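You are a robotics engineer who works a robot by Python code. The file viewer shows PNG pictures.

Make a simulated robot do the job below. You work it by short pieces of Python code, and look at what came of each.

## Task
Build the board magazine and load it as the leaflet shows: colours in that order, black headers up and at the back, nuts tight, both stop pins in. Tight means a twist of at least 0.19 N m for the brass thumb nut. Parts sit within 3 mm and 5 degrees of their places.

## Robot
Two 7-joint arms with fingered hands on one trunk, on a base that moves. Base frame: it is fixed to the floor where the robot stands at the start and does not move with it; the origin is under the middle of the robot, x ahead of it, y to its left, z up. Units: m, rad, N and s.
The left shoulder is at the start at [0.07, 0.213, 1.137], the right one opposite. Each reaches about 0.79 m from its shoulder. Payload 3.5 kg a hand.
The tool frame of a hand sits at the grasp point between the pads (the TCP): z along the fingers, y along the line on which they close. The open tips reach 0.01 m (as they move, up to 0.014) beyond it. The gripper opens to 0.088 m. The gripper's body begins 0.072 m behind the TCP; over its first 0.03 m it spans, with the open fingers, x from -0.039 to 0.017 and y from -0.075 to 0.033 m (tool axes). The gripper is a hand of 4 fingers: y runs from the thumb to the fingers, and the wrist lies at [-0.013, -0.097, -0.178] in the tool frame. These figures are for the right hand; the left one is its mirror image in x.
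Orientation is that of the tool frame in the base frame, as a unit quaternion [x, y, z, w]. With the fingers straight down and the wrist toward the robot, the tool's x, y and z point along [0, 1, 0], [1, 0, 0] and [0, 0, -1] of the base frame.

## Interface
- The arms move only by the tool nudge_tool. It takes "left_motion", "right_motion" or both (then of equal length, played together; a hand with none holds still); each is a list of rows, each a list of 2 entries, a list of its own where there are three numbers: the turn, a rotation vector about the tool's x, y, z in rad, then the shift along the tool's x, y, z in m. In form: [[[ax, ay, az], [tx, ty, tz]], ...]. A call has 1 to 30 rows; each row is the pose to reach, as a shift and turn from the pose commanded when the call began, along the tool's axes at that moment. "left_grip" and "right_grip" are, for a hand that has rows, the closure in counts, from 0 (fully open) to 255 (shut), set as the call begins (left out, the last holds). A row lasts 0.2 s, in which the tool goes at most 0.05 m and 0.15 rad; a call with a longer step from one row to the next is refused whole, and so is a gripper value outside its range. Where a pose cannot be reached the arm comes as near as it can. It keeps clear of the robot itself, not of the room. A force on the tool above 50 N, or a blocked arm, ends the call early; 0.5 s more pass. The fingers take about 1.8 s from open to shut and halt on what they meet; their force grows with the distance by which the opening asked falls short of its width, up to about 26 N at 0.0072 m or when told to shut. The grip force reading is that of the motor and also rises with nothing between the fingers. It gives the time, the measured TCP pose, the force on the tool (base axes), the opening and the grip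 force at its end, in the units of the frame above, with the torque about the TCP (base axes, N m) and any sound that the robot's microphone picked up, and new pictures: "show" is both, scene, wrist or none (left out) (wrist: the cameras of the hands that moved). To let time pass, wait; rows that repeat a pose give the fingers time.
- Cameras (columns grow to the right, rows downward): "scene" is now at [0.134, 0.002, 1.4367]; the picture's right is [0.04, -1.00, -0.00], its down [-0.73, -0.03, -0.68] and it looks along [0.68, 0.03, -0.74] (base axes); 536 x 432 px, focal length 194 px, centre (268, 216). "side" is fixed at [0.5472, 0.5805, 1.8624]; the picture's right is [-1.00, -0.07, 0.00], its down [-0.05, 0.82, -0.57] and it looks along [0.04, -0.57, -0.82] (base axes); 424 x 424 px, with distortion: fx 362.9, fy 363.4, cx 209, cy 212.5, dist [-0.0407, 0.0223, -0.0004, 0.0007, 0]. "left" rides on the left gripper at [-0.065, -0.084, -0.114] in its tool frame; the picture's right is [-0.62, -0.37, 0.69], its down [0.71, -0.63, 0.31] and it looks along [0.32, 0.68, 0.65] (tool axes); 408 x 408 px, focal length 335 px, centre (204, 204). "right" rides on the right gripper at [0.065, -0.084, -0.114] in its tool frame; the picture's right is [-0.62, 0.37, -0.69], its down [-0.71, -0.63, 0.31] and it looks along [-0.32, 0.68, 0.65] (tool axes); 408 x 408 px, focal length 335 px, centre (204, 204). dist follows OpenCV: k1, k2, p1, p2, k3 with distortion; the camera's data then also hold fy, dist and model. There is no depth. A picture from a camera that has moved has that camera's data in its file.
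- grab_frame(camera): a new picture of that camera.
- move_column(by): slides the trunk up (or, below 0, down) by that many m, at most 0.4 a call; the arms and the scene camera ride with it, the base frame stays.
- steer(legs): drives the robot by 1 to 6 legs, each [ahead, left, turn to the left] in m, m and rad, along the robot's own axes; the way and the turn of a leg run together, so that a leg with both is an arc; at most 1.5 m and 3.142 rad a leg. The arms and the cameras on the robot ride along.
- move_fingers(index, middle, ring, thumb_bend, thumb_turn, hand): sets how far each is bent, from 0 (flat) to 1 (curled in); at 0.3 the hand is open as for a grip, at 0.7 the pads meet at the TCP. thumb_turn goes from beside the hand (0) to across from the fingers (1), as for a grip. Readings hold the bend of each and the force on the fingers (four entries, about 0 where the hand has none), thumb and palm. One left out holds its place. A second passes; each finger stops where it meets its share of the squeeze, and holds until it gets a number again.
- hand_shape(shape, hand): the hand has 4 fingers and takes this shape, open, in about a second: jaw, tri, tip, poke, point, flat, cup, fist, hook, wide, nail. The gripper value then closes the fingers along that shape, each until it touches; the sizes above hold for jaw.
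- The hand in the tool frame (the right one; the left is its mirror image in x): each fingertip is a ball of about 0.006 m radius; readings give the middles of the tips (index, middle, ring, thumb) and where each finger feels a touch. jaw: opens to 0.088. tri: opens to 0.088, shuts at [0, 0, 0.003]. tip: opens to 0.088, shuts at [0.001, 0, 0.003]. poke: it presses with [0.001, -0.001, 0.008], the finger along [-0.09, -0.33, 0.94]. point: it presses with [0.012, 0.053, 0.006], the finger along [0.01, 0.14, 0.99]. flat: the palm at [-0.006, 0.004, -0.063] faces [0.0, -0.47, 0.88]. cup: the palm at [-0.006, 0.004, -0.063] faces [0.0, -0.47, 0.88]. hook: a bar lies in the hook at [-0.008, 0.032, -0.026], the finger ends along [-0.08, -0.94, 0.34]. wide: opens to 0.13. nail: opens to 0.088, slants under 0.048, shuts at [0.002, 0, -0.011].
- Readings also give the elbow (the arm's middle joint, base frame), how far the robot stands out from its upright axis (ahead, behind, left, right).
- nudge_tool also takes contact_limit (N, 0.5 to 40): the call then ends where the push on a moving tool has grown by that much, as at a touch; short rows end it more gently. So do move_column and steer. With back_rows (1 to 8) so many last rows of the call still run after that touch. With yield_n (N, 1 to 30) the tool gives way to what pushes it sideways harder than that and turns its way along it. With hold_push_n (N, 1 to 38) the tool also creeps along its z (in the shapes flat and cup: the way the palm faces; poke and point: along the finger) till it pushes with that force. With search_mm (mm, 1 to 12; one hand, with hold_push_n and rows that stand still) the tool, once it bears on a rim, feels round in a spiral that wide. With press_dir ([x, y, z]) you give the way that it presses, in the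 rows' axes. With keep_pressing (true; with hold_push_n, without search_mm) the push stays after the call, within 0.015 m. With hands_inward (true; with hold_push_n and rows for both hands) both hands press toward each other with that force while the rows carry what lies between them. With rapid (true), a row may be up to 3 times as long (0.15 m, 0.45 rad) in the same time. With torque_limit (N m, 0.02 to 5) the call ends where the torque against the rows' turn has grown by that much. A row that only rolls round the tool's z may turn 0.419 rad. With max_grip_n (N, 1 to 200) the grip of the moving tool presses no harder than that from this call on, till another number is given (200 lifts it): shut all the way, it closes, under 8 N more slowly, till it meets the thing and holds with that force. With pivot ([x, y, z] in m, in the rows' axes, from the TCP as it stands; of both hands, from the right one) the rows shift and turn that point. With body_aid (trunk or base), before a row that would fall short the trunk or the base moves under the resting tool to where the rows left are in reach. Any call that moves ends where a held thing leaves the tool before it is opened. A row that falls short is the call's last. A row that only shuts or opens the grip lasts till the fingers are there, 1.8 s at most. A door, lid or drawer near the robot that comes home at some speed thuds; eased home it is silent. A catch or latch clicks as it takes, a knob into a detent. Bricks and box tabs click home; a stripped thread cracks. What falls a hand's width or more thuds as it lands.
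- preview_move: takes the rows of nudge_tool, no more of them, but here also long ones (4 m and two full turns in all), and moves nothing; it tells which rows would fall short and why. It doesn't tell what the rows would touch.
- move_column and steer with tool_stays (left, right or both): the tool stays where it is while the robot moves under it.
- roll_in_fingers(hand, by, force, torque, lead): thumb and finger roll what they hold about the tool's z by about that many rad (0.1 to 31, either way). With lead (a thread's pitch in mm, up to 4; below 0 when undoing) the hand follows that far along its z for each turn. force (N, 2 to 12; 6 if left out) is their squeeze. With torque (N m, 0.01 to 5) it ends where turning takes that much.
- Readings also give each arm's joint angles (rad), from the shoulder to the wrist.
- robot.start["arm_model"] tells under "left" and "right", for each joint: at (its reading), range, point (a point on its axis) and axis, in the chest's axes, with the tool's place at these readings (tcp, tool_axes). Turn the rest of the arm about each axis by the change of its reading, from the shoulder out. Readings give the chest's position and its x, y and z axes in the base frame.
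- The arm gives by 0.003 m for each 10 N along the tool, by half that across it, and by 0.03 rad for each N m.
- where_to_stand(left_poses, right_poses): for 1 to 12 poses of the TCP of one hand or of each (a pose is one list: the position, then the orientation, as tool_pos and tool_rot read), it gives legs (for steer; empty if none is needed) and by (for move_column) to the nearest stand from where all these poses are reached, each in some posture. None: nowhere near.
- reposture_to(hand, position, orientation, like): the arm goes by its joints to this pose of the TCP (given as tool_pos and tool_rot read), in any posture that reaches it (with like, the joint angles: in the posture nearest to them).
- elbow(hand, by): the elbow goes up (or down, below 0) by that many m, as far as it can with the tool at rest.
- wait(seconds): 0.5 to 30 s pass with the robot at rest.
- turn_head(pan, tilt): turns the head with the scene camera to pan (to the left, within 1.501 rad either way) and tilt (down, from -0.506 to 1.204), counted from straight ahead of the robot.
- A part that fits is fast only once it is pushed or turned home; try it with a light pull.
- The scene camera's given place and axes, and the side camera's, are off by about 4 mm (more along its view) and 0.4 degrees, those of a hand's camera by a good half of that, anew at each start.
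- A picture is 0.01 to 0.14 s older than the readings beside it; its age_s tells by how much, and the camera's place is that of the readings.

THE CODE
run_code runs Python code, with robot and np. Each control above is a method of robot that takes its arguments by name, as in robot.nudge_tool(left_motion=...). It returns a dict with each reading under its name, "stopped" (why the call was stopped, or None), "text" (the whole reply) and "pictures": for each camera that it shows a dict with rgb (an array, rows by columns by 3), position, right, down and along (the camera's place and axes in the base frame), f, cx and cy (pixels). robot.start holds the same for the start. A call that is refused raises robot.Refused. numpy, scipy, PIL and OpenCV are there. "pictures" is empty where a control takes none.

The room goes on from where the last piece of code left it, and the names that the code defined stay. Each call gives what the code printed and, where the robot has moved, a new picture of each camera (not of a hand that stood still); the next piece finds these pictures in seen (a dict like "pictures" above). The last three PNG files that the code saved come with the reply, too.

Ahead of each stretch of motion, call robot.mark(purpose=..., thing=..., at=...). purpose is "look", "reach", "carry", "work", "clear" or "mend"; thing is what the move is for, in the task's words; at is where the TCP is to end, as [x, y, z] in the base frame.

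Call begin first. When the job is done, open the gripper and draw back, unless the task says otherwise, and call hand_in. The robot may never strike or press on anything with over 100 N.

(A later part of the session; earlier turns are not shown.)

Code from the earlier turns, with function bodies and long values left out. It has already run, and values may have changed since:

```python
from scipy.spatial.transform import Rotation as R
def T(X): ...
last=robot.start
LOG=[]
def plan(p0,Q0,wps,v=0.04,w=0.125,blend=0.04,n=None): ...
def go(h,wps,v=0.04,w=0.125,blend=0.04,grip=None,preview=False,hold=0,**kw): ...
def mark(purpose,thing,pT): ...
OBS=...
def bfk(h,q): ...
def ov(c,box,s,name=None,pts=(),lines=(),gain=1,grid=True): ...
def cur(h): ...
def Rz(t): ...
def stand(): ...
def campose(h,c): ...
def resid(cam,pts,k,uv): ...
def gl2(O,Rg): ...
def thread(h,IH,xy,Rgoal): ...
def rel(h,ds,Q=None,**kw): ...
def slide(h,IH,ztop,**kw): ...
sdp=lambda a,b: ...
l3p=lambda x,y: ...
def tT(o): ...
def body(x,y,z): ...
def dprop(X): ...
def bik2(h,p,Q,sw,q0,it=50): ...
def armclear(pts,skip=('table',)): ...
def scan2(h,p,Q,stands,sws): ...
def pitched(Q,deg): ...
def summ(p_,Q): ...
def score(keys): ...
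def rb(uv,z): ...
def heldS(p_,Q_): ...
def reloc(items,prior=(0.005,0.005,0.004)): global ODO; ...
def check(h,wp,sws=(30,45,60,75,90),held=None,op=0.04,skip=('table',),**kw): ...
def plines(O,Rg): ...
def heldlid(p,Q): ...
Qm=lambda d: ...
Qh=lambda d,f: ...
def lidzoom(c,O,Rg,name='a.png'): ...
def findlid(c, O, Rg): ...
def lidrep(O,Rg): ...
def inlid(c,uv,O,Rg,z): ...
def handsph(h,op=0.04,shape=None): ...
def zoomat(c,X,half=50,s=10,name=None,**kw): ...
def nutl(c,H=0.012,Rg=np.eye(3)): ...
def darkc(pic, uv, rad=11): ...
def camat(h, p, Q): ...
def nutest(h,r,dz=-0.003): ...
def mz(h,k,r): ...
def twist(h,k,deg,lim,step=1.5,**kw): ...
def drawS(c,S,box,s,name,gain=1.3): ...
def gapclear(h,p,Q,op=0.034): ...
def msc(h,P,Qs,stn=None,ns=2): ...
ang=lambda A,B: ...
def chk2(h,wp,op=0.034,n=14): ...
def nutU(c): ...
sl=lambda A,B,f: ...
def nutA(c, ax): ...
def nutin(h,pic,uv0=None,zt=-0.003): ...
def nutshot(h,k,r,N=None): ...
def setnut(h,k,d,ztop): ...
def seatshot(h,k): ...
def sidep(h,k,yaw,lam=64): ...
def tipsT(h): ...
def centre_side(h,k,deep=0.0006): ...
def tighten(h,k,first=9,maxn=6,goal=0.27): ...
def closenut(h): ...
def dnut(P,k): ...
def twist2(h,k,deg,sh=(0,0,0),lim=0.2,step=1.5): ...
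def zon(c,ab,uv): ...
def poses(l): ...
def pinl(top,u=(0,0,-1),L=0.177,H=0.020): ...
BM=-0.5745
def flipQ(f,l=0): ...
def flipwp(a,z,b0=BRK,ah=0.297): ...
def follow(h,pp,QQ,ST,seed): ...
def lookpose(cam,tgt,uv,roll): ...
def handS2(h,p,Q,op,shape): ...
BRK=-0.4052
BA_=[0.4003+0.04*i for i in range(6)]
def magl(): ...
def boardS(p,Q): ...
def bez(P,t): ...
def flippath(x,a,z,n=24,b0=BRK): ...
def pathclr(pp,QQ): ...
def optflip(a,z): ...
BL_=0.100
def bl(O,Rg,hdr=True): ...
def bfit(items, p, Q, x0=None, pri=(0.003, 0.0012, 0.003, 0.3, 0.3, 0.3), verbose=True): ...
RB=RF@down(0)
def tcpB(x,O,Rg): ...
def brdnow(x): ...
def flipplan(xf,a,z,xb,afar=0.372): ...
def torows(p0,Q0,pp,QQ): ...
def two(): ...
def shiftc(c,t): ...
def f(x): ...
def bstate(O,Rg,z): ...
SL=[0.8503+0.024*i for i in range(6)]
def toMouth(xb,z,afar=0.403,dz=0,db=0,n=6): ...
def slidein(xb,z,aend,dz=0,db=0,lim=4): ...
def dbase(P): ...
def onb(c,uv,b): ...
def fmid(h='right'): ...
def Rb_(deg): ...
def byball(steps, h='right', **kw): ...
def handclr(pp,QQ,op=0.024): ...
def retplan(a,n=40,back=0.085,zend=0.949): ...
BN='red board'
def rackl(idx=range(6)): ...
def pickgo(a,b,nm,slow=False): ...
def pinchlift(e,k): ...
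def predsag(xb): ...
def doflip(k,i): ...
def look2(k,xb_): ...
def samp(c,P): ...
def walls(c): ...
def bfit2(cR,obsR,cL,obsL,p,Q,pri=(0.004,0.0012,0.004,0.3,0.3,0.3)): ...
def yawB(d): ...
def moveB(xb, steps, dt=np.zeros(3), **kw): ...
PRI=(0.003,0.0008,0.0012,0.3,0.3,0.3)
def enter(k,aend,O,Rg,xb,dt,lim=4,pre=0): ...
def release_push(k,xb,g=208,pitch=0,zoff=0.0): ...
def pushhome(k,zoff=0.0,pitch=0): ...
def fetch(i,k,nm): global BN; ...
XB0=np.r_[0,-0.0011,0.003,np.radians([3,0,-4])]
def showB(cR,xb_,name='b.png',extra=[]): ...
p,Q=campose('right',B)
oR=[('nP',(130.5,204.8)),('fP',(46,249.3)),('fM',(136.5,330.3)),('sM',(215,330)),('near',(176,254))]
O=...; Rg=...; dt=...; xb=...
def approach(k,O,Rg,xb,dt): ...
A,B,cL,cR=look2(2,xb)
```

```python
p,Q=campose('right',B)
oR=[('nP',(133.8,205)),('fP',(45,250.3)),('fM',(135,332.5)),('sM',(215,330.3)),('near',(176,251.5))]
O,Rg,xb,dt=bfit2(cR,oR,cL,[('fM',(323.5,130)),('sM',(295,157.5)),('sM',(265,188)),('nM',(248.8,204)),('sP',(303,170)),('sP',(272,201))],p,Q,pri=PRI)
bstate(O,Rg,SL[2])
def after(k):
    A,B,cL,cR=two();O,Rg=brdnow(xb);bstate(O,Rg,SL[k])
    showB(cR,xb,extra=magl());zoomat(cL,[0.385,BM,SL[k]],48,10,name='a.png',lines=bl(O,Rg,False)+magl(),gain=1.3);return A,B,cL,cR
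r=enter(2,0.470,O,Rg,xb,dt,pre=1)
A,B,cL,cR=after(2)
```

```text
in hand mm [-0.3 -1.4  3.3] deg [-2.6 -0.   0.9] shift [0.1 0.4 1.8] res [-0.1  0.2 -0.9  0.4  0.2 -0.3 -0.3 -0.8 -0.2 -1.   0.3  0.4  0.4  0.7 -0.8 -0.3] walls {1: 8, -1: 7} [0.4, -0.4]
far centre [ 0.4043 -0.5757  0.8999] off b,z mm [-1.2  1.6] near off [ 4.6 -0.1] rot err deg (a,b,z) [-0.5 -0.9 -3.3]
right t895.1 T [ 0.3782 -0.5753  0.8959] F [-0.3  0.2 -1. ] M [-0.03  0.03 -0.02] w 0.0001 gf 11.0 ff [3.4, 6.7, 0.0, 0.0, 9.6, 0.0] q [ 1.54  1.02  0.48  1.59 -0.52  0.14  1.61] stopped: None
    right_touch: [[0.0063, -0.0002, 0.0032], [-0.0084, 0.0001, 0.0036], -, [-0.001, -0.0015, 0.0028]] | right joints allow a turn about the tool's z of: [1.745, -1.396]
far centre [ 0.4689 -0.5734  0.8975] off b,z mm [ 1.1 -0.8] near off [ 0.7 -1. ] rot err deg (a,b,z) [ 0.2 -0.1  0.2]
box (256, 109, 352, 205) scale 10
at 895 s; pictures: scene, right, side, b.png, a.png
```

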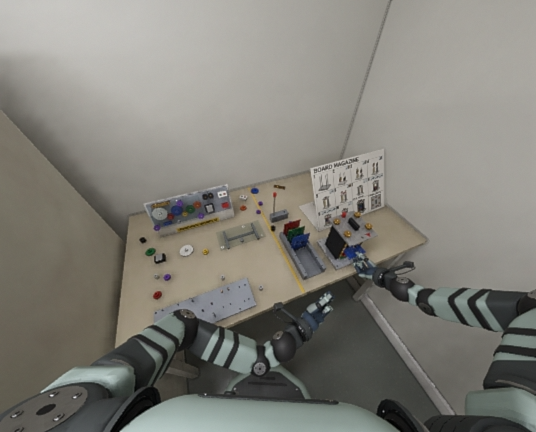

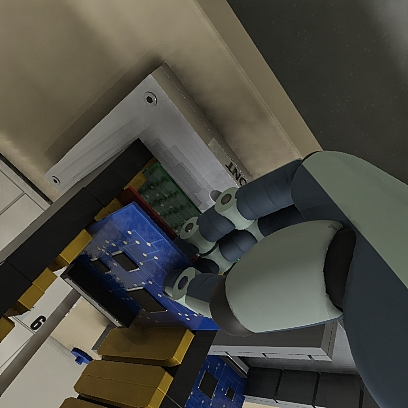

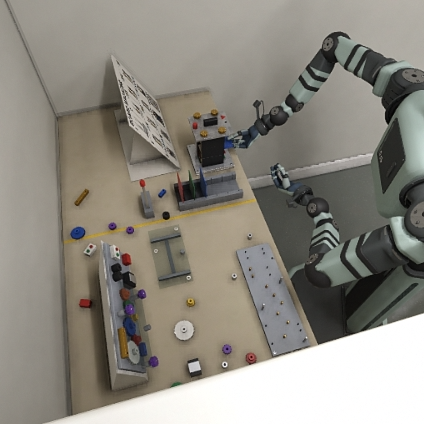

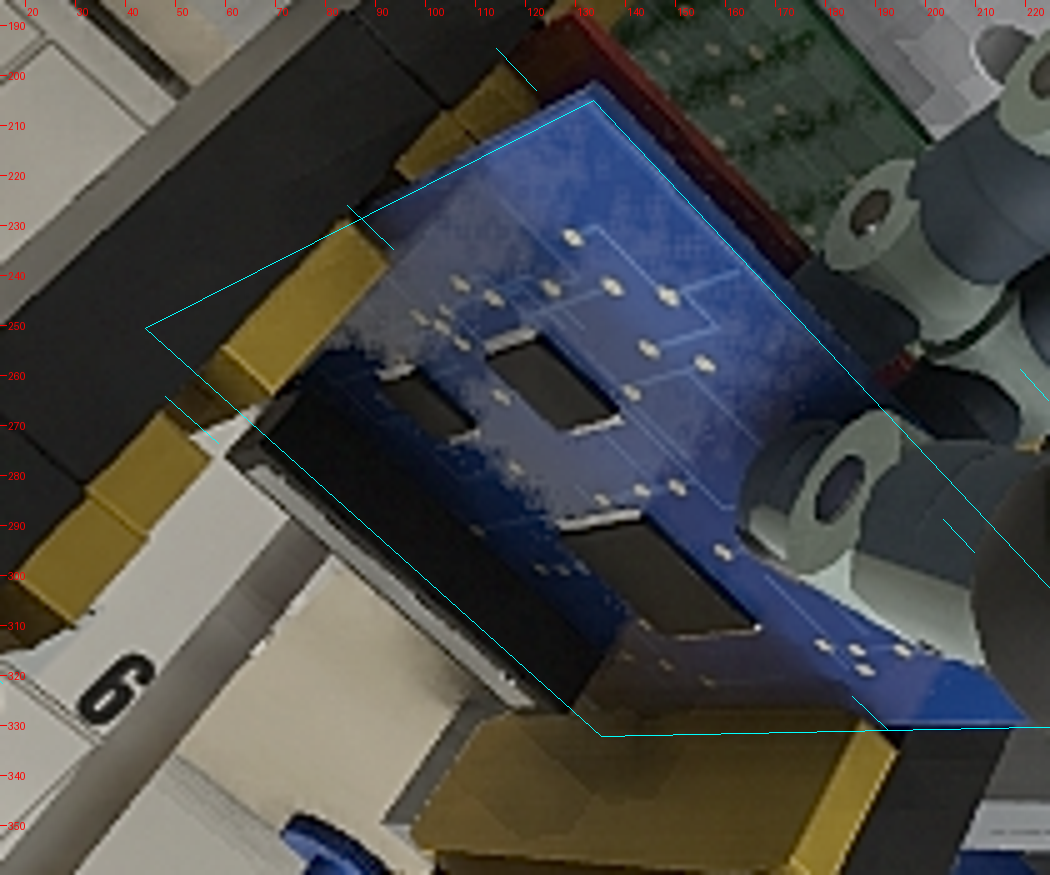

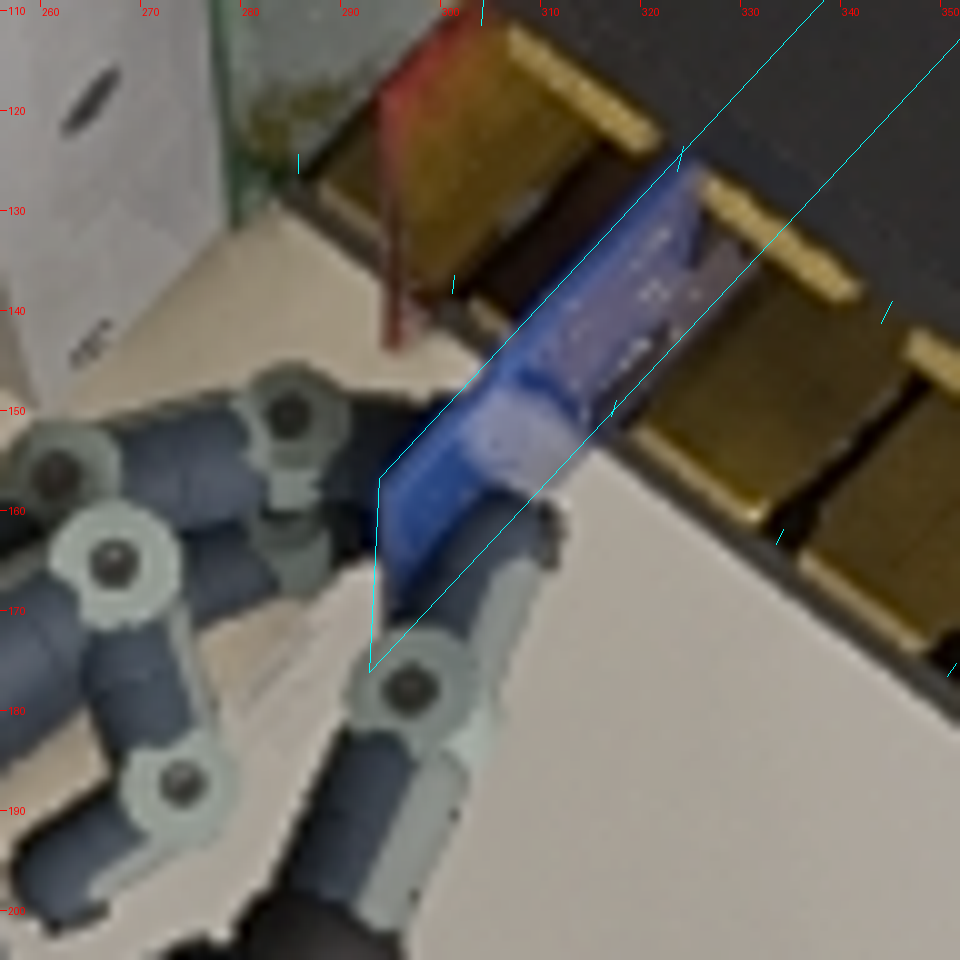

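```python
r=release_push(2,xb,zoff=-0.0015)
r=pushhome(2,zoff=-0.002)
```

```text
right t898.0 T [ 0.3527 -0.575   0.9098] F [-0.8  0.3 -0.1] M [-0.01 -0.02  0.02] w 0.0173 gf 0.1 ff [0.1, 0.0, 0.0, 0.0, 0.0, 0.1] q [ 1.62  1.12  0.43  1.69 -0.51  0.12  1.53] stopped: None
    right joints allow a turn about the tool's z of: [2.094, -1.222]
ball [ 0.3571 -0.5726  0.8953] [[0.0064, 0.0145, 0.0047], [-0.0084, 0.0139, 0.003], [-0.0207, -0.0058, -0.0467], [-0.0002, -0.0146, 0.0025]]
right t900.9 T [ 0.3898 -0.5765  0.911 ] F [-1.  -0.1  0. ] M [-0.02  0.02  0.  ] w 0.0181 gf 0.0 ff [0.8, 0.5, 0.1, 0.1, 0.0, 0.0] q [ 1.59  1.02  0.48  1.6  -0.47  0.14  1.62] stopped: stopped in row 12 (right hand): the force on the tool changed by as much as was asked; the commanded pose now lies on the row's line, as far along as the tool got
    right_touch: [[0.0038, 0.0152, 0.0089], [-0.0077, 0.0153, 0.0093], -, -] | right joints allow a turn about the tool's z of: [1.745, -2.793] | stopped in row 12 (right hand): the force on the tool changed by as much as was asked; the commanded pose now lies on the row's line, as far along as the tool got
ball [ 0.3944 -0.5756  0.8976]
box (262, 108, 352, 198) scale 10.5
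at 901 s; pictures: scene, right, side, a.png, b.png
```

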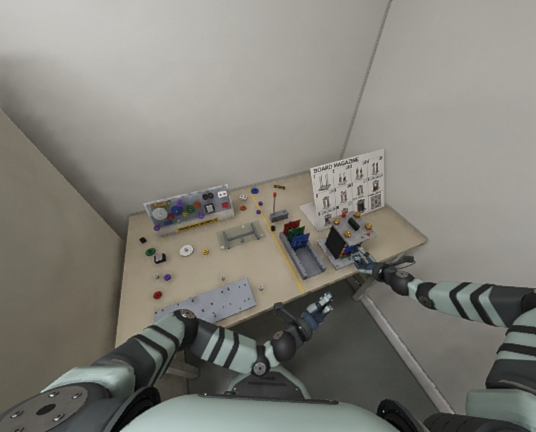

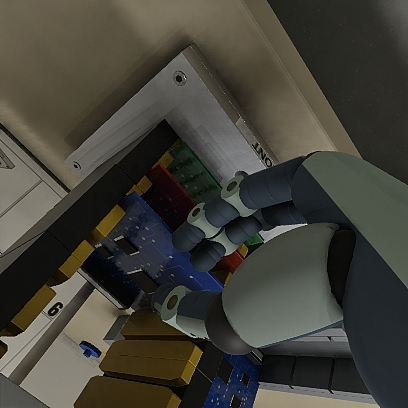

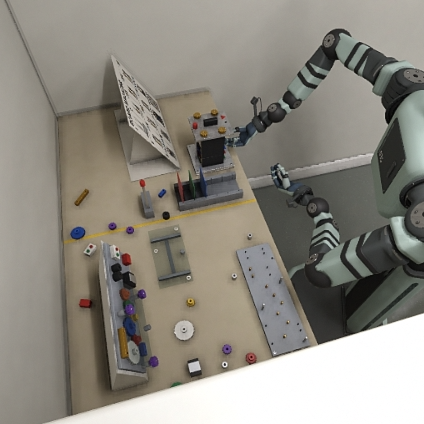

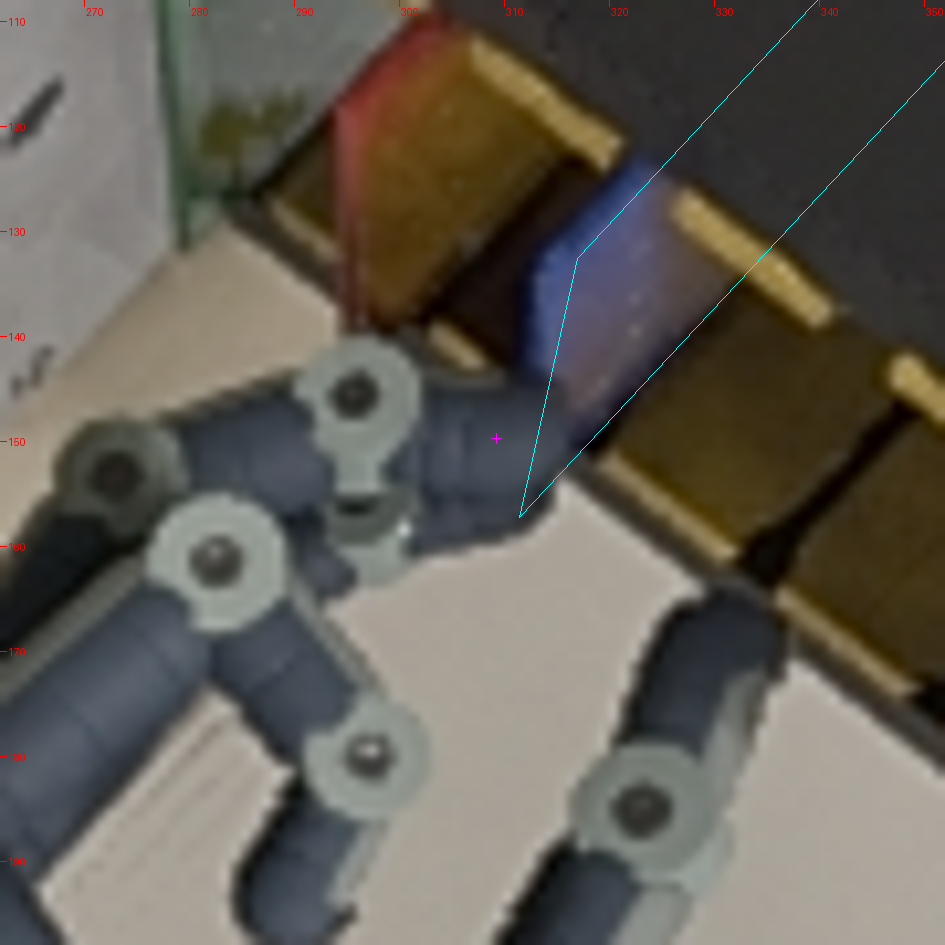

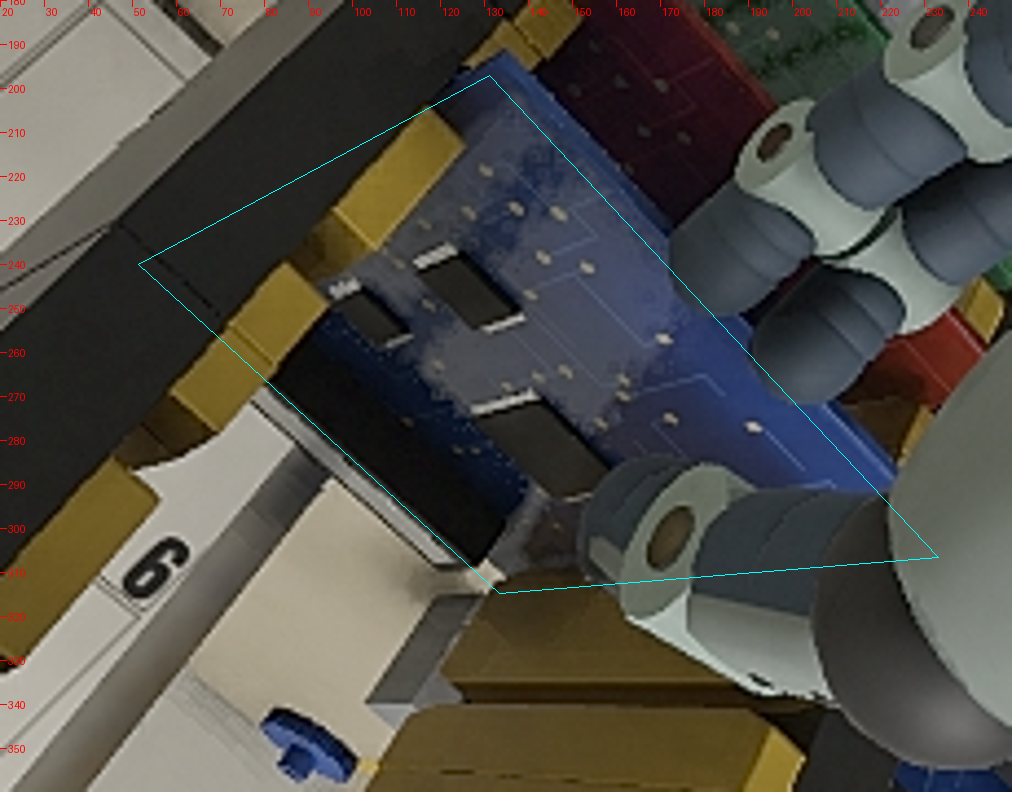

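```python
A,B,cL,cR=fetch(3,3,'blue board')
```

```text
26
rack [ 87  96 100 100 101 102 100  96  92  86  81  75  70  65  61  58  57  59  62  63  64  63  58  47  25  10]
mag [25 51 68 79 85 88 90 89 88 86 82 73 63 55 50 48 45 46 47 54 62 69 74 80 85 85]
lid [43 47 53 58 61 64 65 65 61 57 51 43 32 24 24 22 25 29 38 46 54 61 66 68 72 73]
rodFL [70 77 83 88 92 95 96 96 92 88 82 73 62 51 43 39 36 37 36 43 51 66 82 97 94 87]
every row is in reach
right fingertips at the last pose, as now bent (base frame): [[0.634, -0.206, 0.946], [0.639, -0.22, 0.946], [0.624, -0.239, 0.995], [0.609, -0.222, 0.947]] 0.021808968366592435
right t906.5 T [ 0.5195 -0.4061  0.9496] F [0.2 0.5 0.4] M [ 0.01  0.01 -0.04] w 0.0176 gf 0.0 ff [0.0, 0.0, 0.0, 0.0, 0.0, 0.1] q [ 2.01  0.07  0.19  1.47 -0.06  0.05 -0.44] stopped: None
    right joints allow a turn about the tool's z of: [1.571, -1.222]
    err mm [ 0.3 -0.8 -1. ] deg [-0.27 -0.16  0.03]
box (261, 95, 351, 185) scale 9
d [ 0.      0.0012 -0.031 ]
right t907.8 T [ 0.5217 -0.4051  0.9176] F [-0.4  0.1  0.8] M [ 0.    0.01 -0.02] w 0.0185 gf 0.1 ff [0.1, 0.0, 0.0, 0.1, 0.0, 0.0] q [ 1.92  0.06  0.19  1.42 -0.08  0.08 -0.45] stopped: None
    right joints allow a turn about the tool's z of: [1.571, -1.222]
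err [-0.5 -0.   1.5] [[0.0072, 0.0149, 0.0031], [-0.0063, 0.0149, 0.0022], [-0.0207, -0.0058, -0.0467], [-0.0002, -0.0146, 0.0025]]
right t909.5 T [ 0.521  -0.4053  0.9174] F [0.3 0.1 0.4] M [-0.02  0.02  0.05] w 0.0 gf 11.1 ff [3.4, 6.1, 0.0, 0.0, 9.0, 0.0] q [ 1.92  0.06  0.19  1.42 -0.08  0.08 -0.45] stopped: None
    left_mean force: [-0.23, 0.08, -0.09] | right_mean force: [0.6, 0.11, 0.18] | right_touch: [[0.0063, 0.0, 0.0038], [-0.0074, -0.0001, 0.0031], -, [0.0, -0.0019, 0.0024]] | right joints allow a turn about the tool's z of: [1.571, -1.222]
[[0.0061, 0.0044, 0.0032], [-0.0083, 0.0032, 0.0033], [-0.0213, -0.006, -0.0505], [0.0004, -0.0058, 0.0019]]
right t911.3 T [ 0.5218 -0.4059  0.9993] F [0.4 0.1 0.4] M [ 0.04 -0.03 -0.02] w 0.0 gf 11.2 ff [4.2, 4.8, 0.1, 0.0, 8.8, 0.1] q [ 2.14  0.09  0.22  1.53 -0.02 -0.04 -0.43] stopped: None
    right_touch: [[0.0069, 0.0, 0.0027], [-0.0064, -0.0008, 0.003], -, [-0.0004, -0.0023, 0.0018]] | right joints allow a turn about the tool's z of: [1.571, -1.396]
[[0.0067, 0.0043, 0.0031], [-0.0072, 0.0032, 0.0027], [-0.0207, -0.0036, -0.0552], [-0.0008, -0.0054, 0.003]]
at 911 s; pictures: scene, right, side, c.png, a.png, b.png
```

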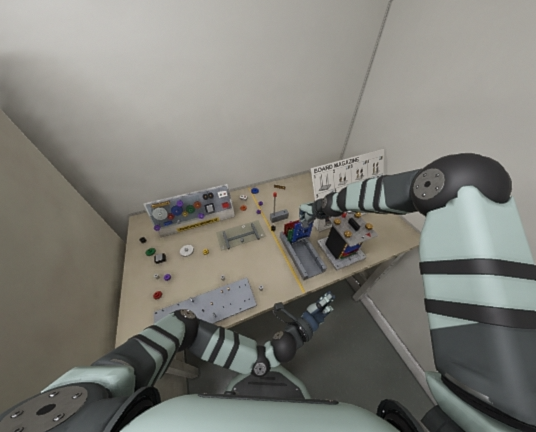

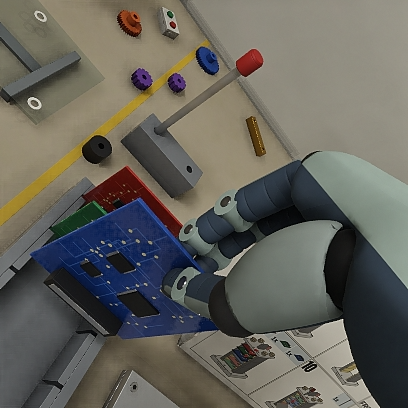

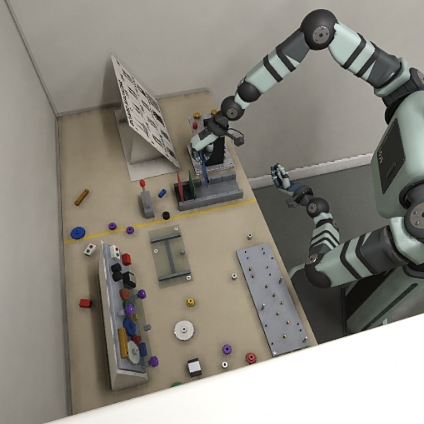

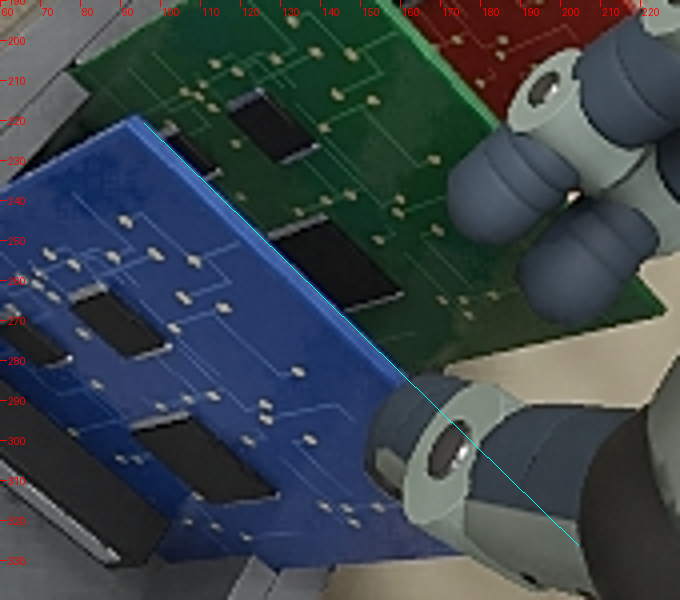

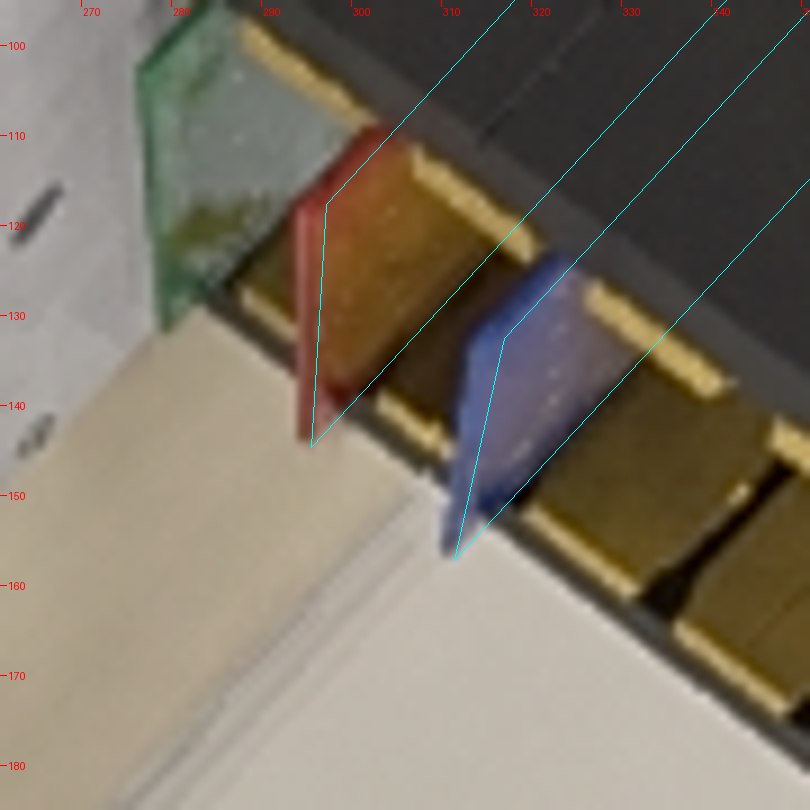

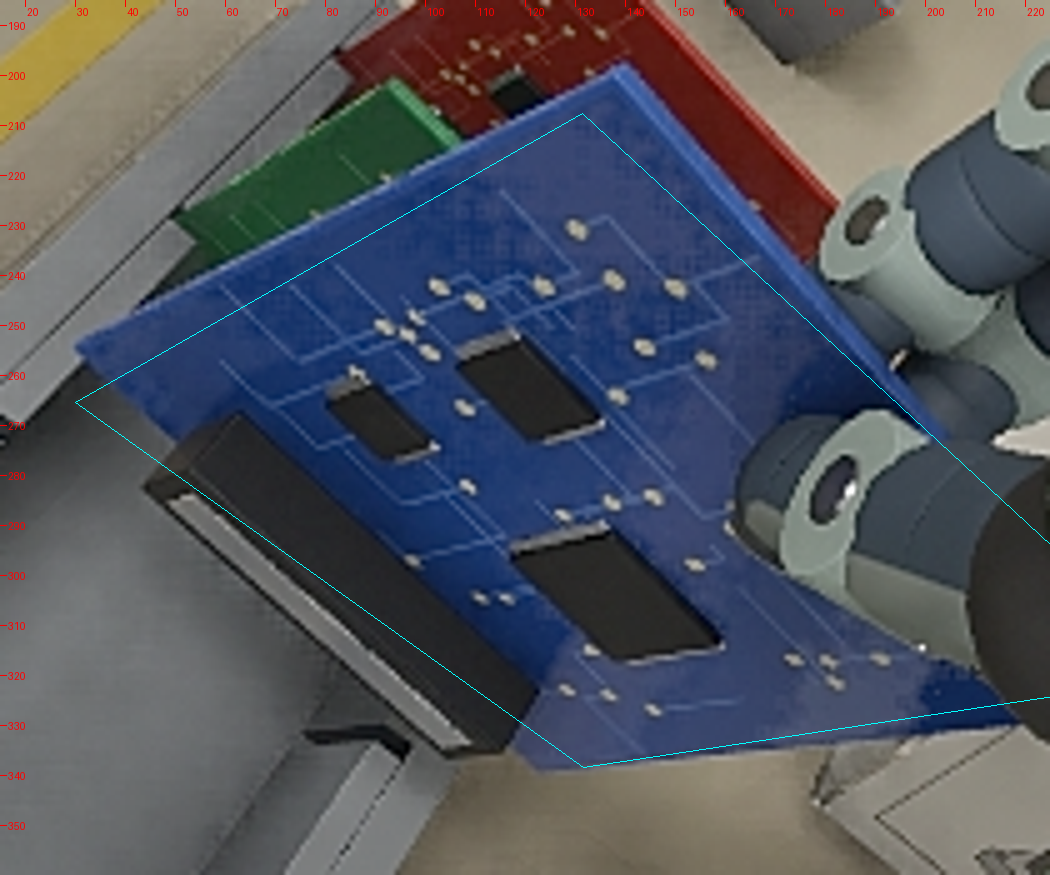

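```python
p,Q=campose('right',B)
O,Rg,xb=bfit([(cR,[('nP',(138,200.5)),('fP',(30.3,255)),('fM',(123,339.2)),('sM',(212,330.5)),('near',(185,254))])],p,Q,pri=PRI)
def predsag(xb): x=xb.copy();x[3]=np.radians(-2.8);x[5]=0.55*x[5]-np.radians(2.5);x[1]=-0.0018;return x
xf=optflip(BA_[3],SL[3]);xb=predsag(xb)
r=doflip(3,3);A,B,cL,cR=look2(3,xb)
```

```text
in hand mm [ 0.4 -0.9  3.3] deg [2.9 2.3 1.1] res [ 0.1  0.  -0.1 -0.2  0.2  0.2  0.1  0.1]
[ 0.061  0.421 -0.47   1.116  0.282  0.16  -0.342  0.975  0.733  0.001  0.   ] 2.66
clr [-20  -7   3  12  18  23  25  26  26  25  27  35  39  29  26  27  34  24  30  37  42  43  40  38] {'rack': 18, 'mag': 38, 'lid': 24, 'handle': 77, 'rodFL': 53, 'table': 95, 'left': 26}
27 [-5 11 19 23 25 26 26 26 25 25 27 30 35 39 38 32 29 27 27 30 36 22 21 27 33 27 19]
every row is in reach
right fingertips at the last pose, as now bent (base frame): [[0.472, -0.452, 0.916], [0.467, -0.439, 0.918], [0.408, -0.447, 0.922], [0.468, -0.445, 0.926]]
right t917.3 T [ 0.2975 -0.5742  0.9202] F [ 0.6 -1.5 -0.1] M [-0.03  0.01  0.02] w 0.0 gf 10.8 ff [4.0, 5.4, 0.1, 0.1, 8.9, 0.0] q [ 2.78  1.84 -0.22  1.81  0.15 -0.07  1.09] stopped: None
    right_touch: [[0.0075, -0.0002, 0.0034], [-0.0066, 0.0001, 0.0033], -, [-0.001, -0.0022, 0.0019]] | right joints allow a turn about the tool's z of: [0.349, -1.92]
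    err mm [ 1.1  0.  -1.9] deg [ 0.34 -0.32 -0.17]
[[0.0067, 0.0043, 0.0031], [-0.0072, 0.0032, 0.0027], [-0.0207, -0.0036, -0.0552], [-0.0008, -0.0054, 0.003]]
box (249, 140, 353, 244) scale 9.5
at 917 s; pictures: scene, right, side, b.png, a.png
```

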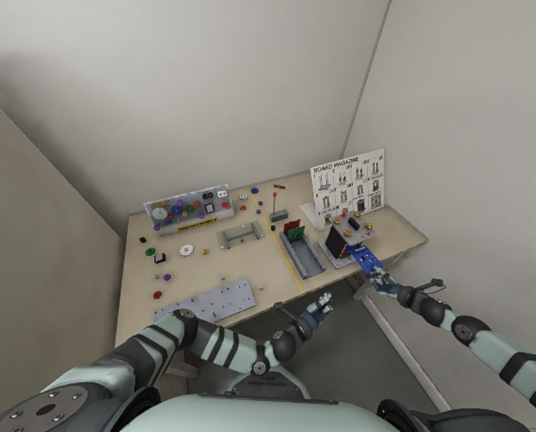

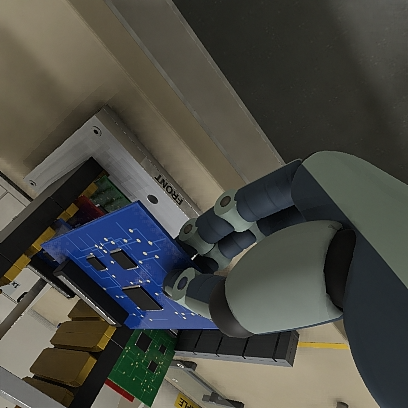

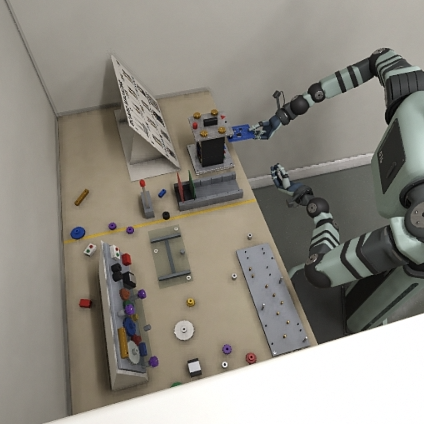

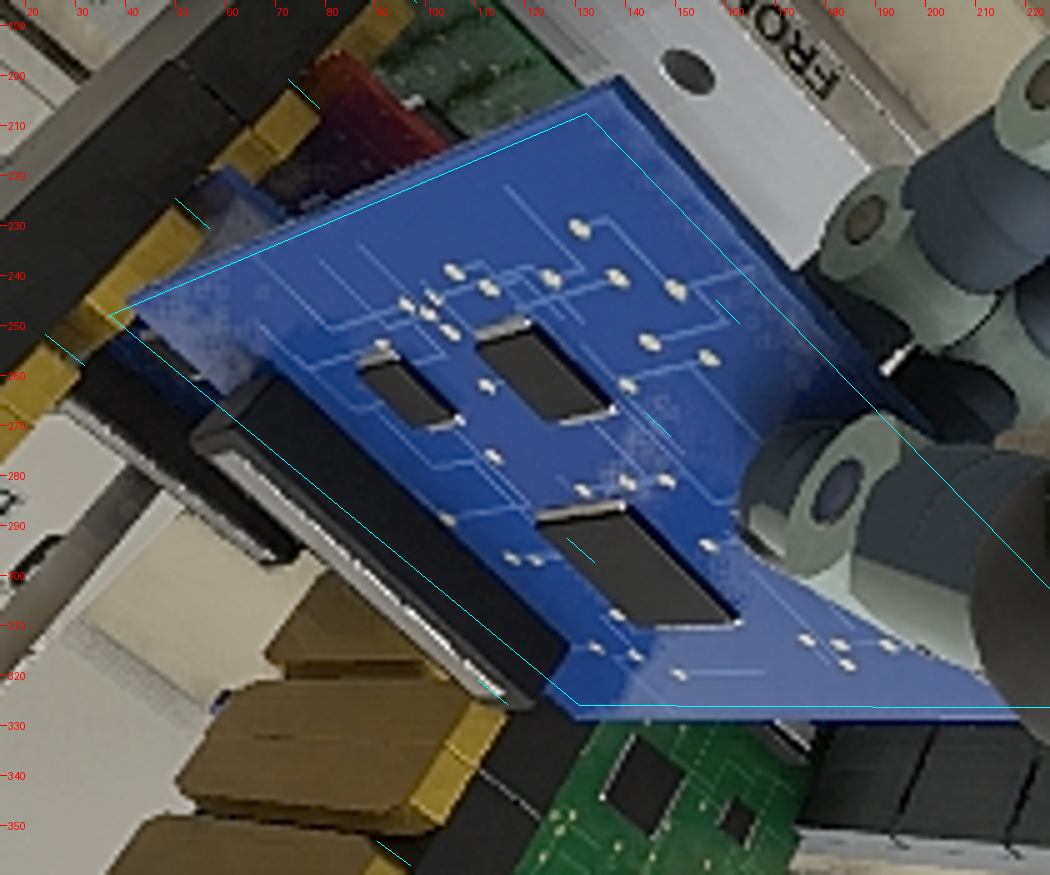

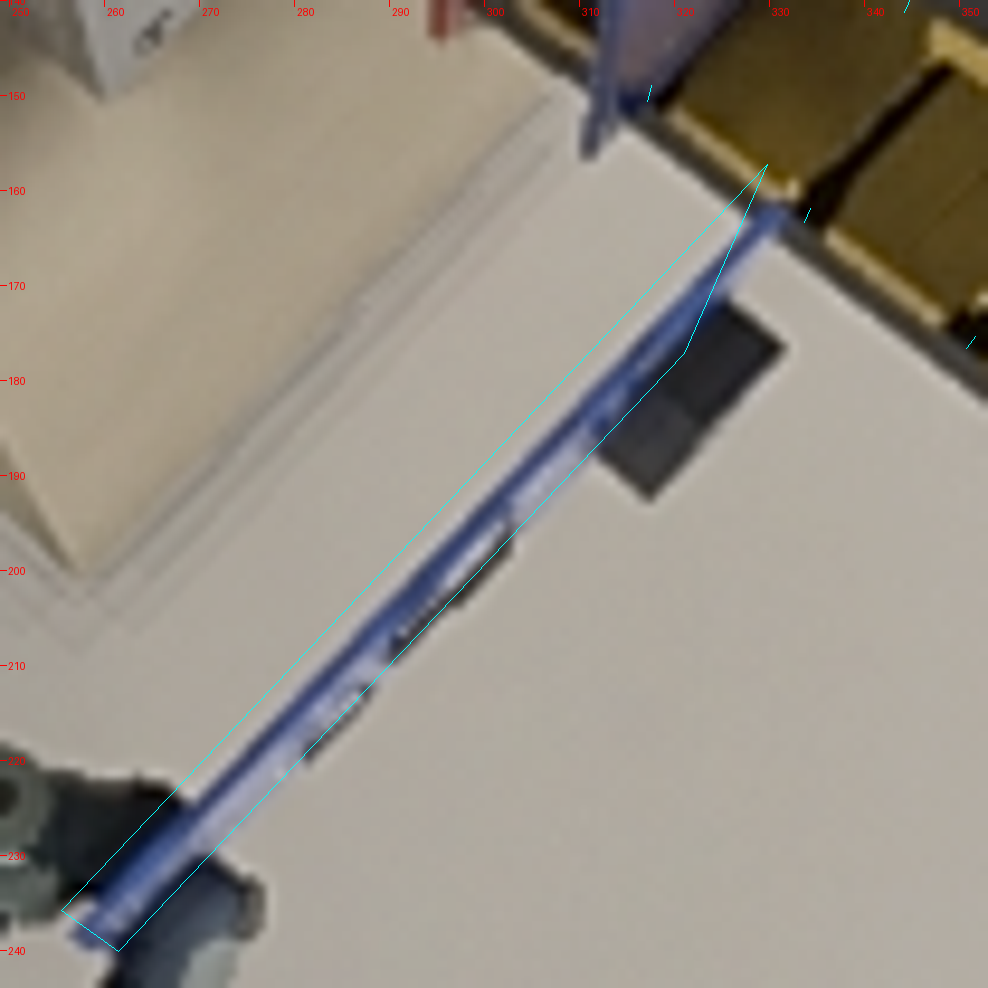

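```python
p,Q=campose('right',B)
oR=[('nP',(136,203.5)),('fP',(40.5,245.8)),('fM',(130.3,328.8)),('sM',(215,329)),('near',(176,251.5))]
O,Rg,xb,dt=bfit2(cR,oR,cL,[('fM',(331.8,162.5)),('sM',(300,195.3)),('sM',(275,221.3)),('nM',(257.8,239)),('sP',(307,192.3)),('sP',(275,225.3))],p,Q,pri=PRI)
bstate(O,Rg,SL[3])
pe,Qe=tcpB(xb,[0.37,BM,SL[3]],RB);go('right',[(pe,Qe),(pe+[0.015,0,0.013],Qe)],v=0.005,preview=True)
r=approach(3,O,Rg,xb,dt)
A,B,cL,cR=look2(3,xb);bstate(*brdnow(xb),SL[3])
```

```text
in hand mm [ 0.4 -1.5  3.2] deg [-2.7  2.1  1. ] shift [-1.1 -1.1  2.1] res [-0.6  0.3 -0.3 -0.  -0.1  0.1 -0.6 -1.4  0.3 -1.3 -0.2  0.1 -0.2  0.7 -0.2  0.3] walls {1: 8, -1: 11} [0.4, -0.4]
far centre [ 0.3879 -0.5754  0.9239] off b,z mm [-0.9  1.6] near off [-1.   0.9] rot err deg (a,b,z) [ 3.2 -0.4  0.1]
22 rows; right hand would fall short: row 9, 10, 11, 12, 13, 14, 15, 16, 17, 18, 19, 20, 21, 22 (row 9: joint 1 at its end (1 is at the shoulder); short by 0.004 m and 0.0 rad; another posture of the arm reaches the last pose; with body_aid the robot looks for a place from which the rows are in reach)
right fingertips at the last pose, as now bent (base frame): [[0.563, -0.421, 0.931], [0.558, -0.408, 0.931], [0.499, -0.416, 0.935], [0.559, -0.414, 0.94]]
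right t918.6 T [ 0.3145 -0.5709  0.9188] F [ 1.3 -0.5  0.2] M [-0.01  0.08 -0.02] w 0.0 gf 11.4 ff [4.0, 5.4, 0.0, 0.0, 8.9, 0.0] q [ 2.86  1.93 -0.23  1.83  0.21  0.07  1.02] stopped: None
    right_touch: [[0.0075, -0.0004, 0.0031], [-0.0068, 0.0005, 0.0032], -, [-0.0013, -0.002, 0.0017]] | right joints allow a turn about the tool's z of: [0.349, -1.745]
box (257, 127, 361, 231) scale 9.5
far centre [ 0.4046 -0.5729  0.9193] off b,z mm [ 1.6 -3. ] near off [ 5.6 -2.9] rot err deg (a,b,z) [-0.   0.1 -2.3]
at 919 s; pictures: scene, right, side, b.png, a.png
```

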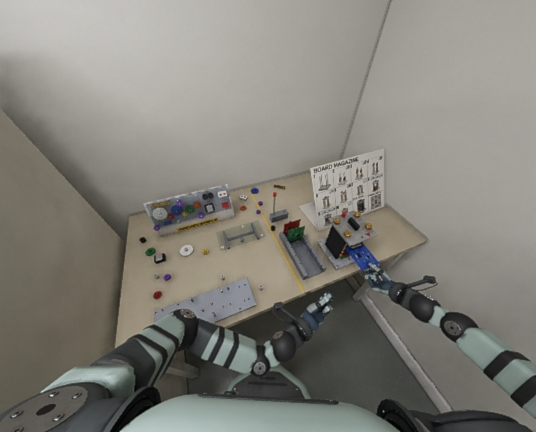

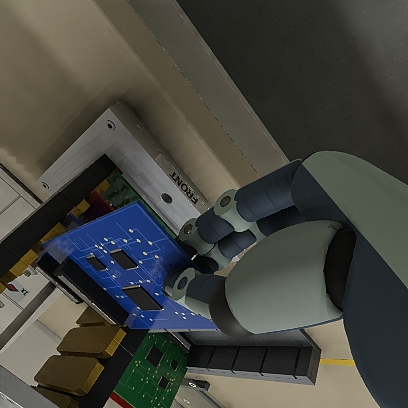

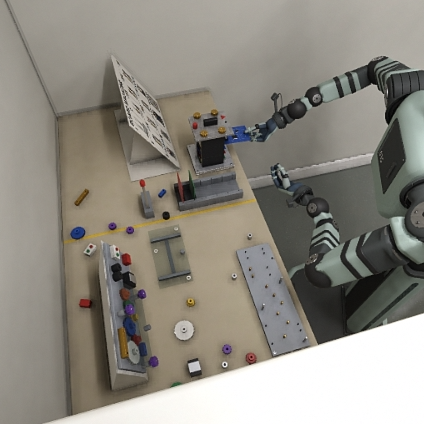

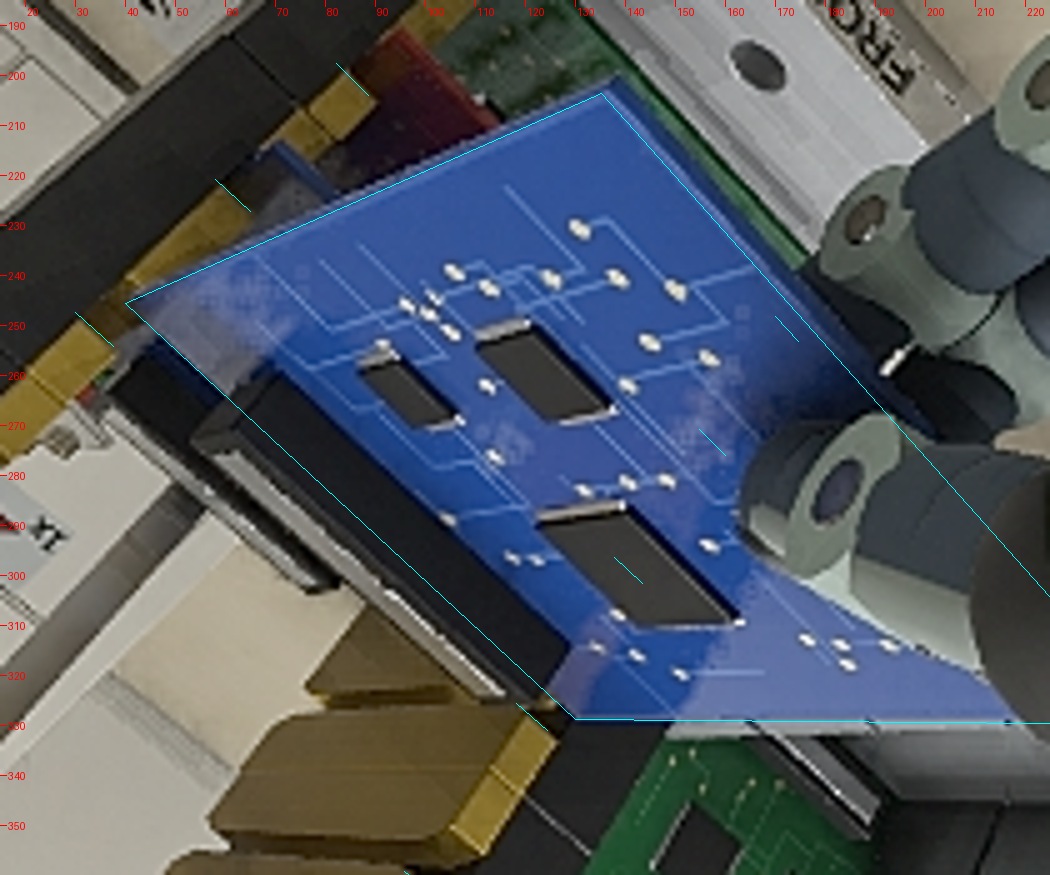

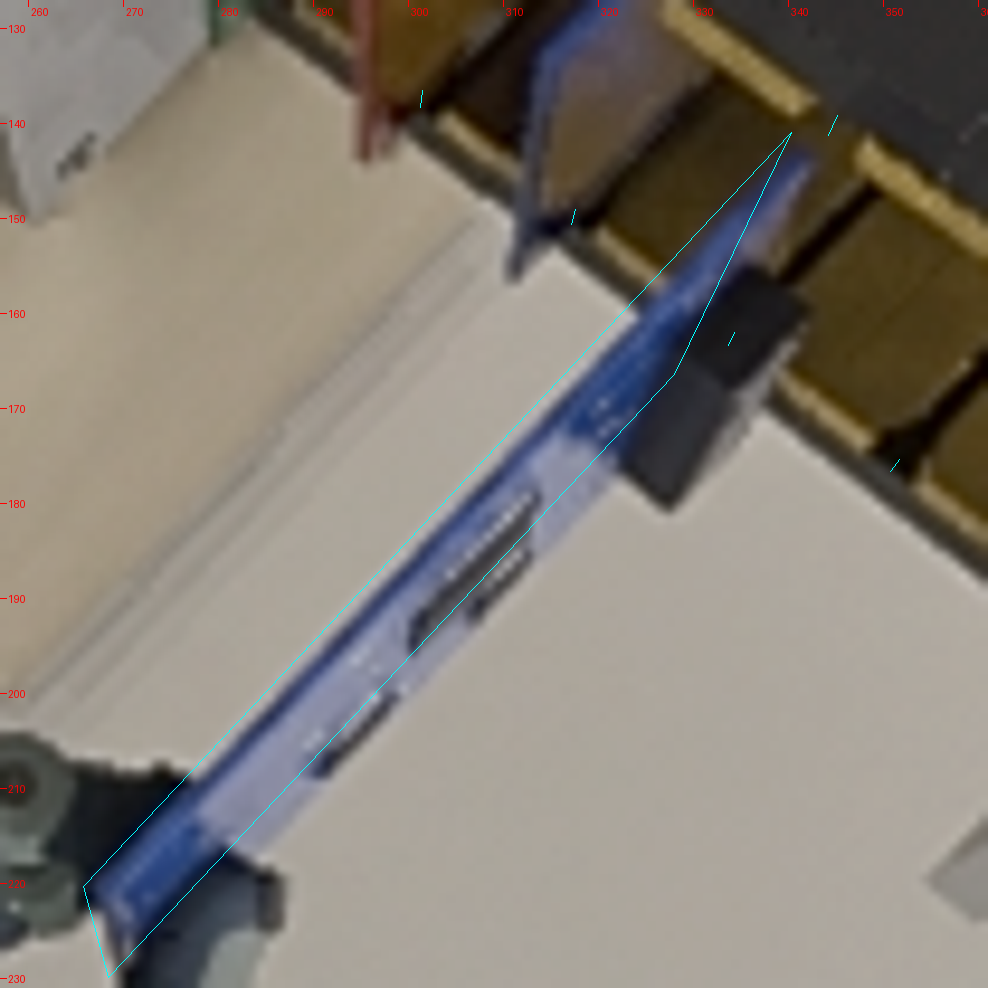

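```python
print('elbow now',T(last['right_elbow']),[ (np.round(T(r_['right_elbow']),3).tolist(),np.round(r_['right_joint angles'],2).tolist()) for r_ in LOG if 888<r_['time']<896])
p,Q=cur('right');stn=stand();Rc=Rz(stn[2]);c_=stn[[0,1,3]]
# trace the self-motion
q=np.array(last['right_joint angles'])[None].copy();pc=((p-c_)@Rc)[None];Qc=(Rc.T@Q)[None];n_prev=None
for it in range(61):
    pp_,QQ_,pts,axs=bfk('right',q);e=np.c_[pc-pp_,0.3*R.from_matrix(Qc@QQ_.transpose(0,2,1)).as_rotvec()][0]
    J=np.concatenate([np.cross(axs,pp_[:,None]-pts),0.3*axs],2)[0].T;nv=np.linalg.svd(J)[2][-1]
    nv*=(-np.sign(nv[0]) if n_prev is None else np.sign(nv@n_prev));n_prev=nv
    if it%5==0: print(np.round(q[0],2),np.round(Rc@pts[0,3]+c_,3))
    q=q+np.linalg.pinv(J)@e+0.05*nv
```

```text
elbow now [-0.1275 -0.5157  1.1409] [([-0.031, -0.563, 1.237], [1.6, 1.25, 0.36, 1.81, -0.59, 0.22, 1.32]), ([-0.016, -0.566, 1.228], [1.54, 1.19, 0.41, 1.76, -0.63, 0.19, 1.44]), ([0.039, -0.557, 1.225], [1.54, 1.02, 0.48, 1.59, -0.52, 0.14, 1.61])]
[ 2.86  1.93 -0.23  1.83  0.21  0.07  1.02] [-0.127 -0.514  1.144]
[ 2.83  2.05 -0.09  1.8   0.35  0.07  0.94] [-0.132 -0.499  1.118]
[2.83 2.17 0.05 1.79 0.5  0.1  0.86] [-0.134 -0.48   1.092]
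[2.85 2.29 0.17 1.78 0.65 0.14 0.77] [-0.129 -0.46   1.066]
[2.89 2.42 0.28 1.76 0.8  0.19 0.68] [-0.119 -0.439  1.041]
[2.94 2.54 0.39 1.74 0.94 0.26 0.6 ] [-0.103 -0.418  1.02 ]
[3.   2.66 0.5  1.72 1.08 0.33 0.52] [-0.082 -0.398  1.002]
[3.08 2.77 0.62 1.69 1.22 0.42 0.44] [-0.057 -0.381  0.988]
[3.15 2.87 0.74 1.67 1.35 0.51 0.38] [-0.03  -0.366  0.979]
[3.24 2.96 0.87 1.64 1.47 0.62 0.32] [-0.    -0.354  0.975]
[3.34 3.03 1.   1.61 1.59 0.73 0.27] [ 0.03  -0.346  0.976]
[3.44 3.09 1.14 1.57 1.71 0.84 0.23] [ 0.059 -0.343  0.981]
[3.54 3.13 1.28 1.54 1.84 0.96 0.2 ] [ 0.085 -0.344  0.989]
at 919 s; pictures: none, as the robot has not moved
```

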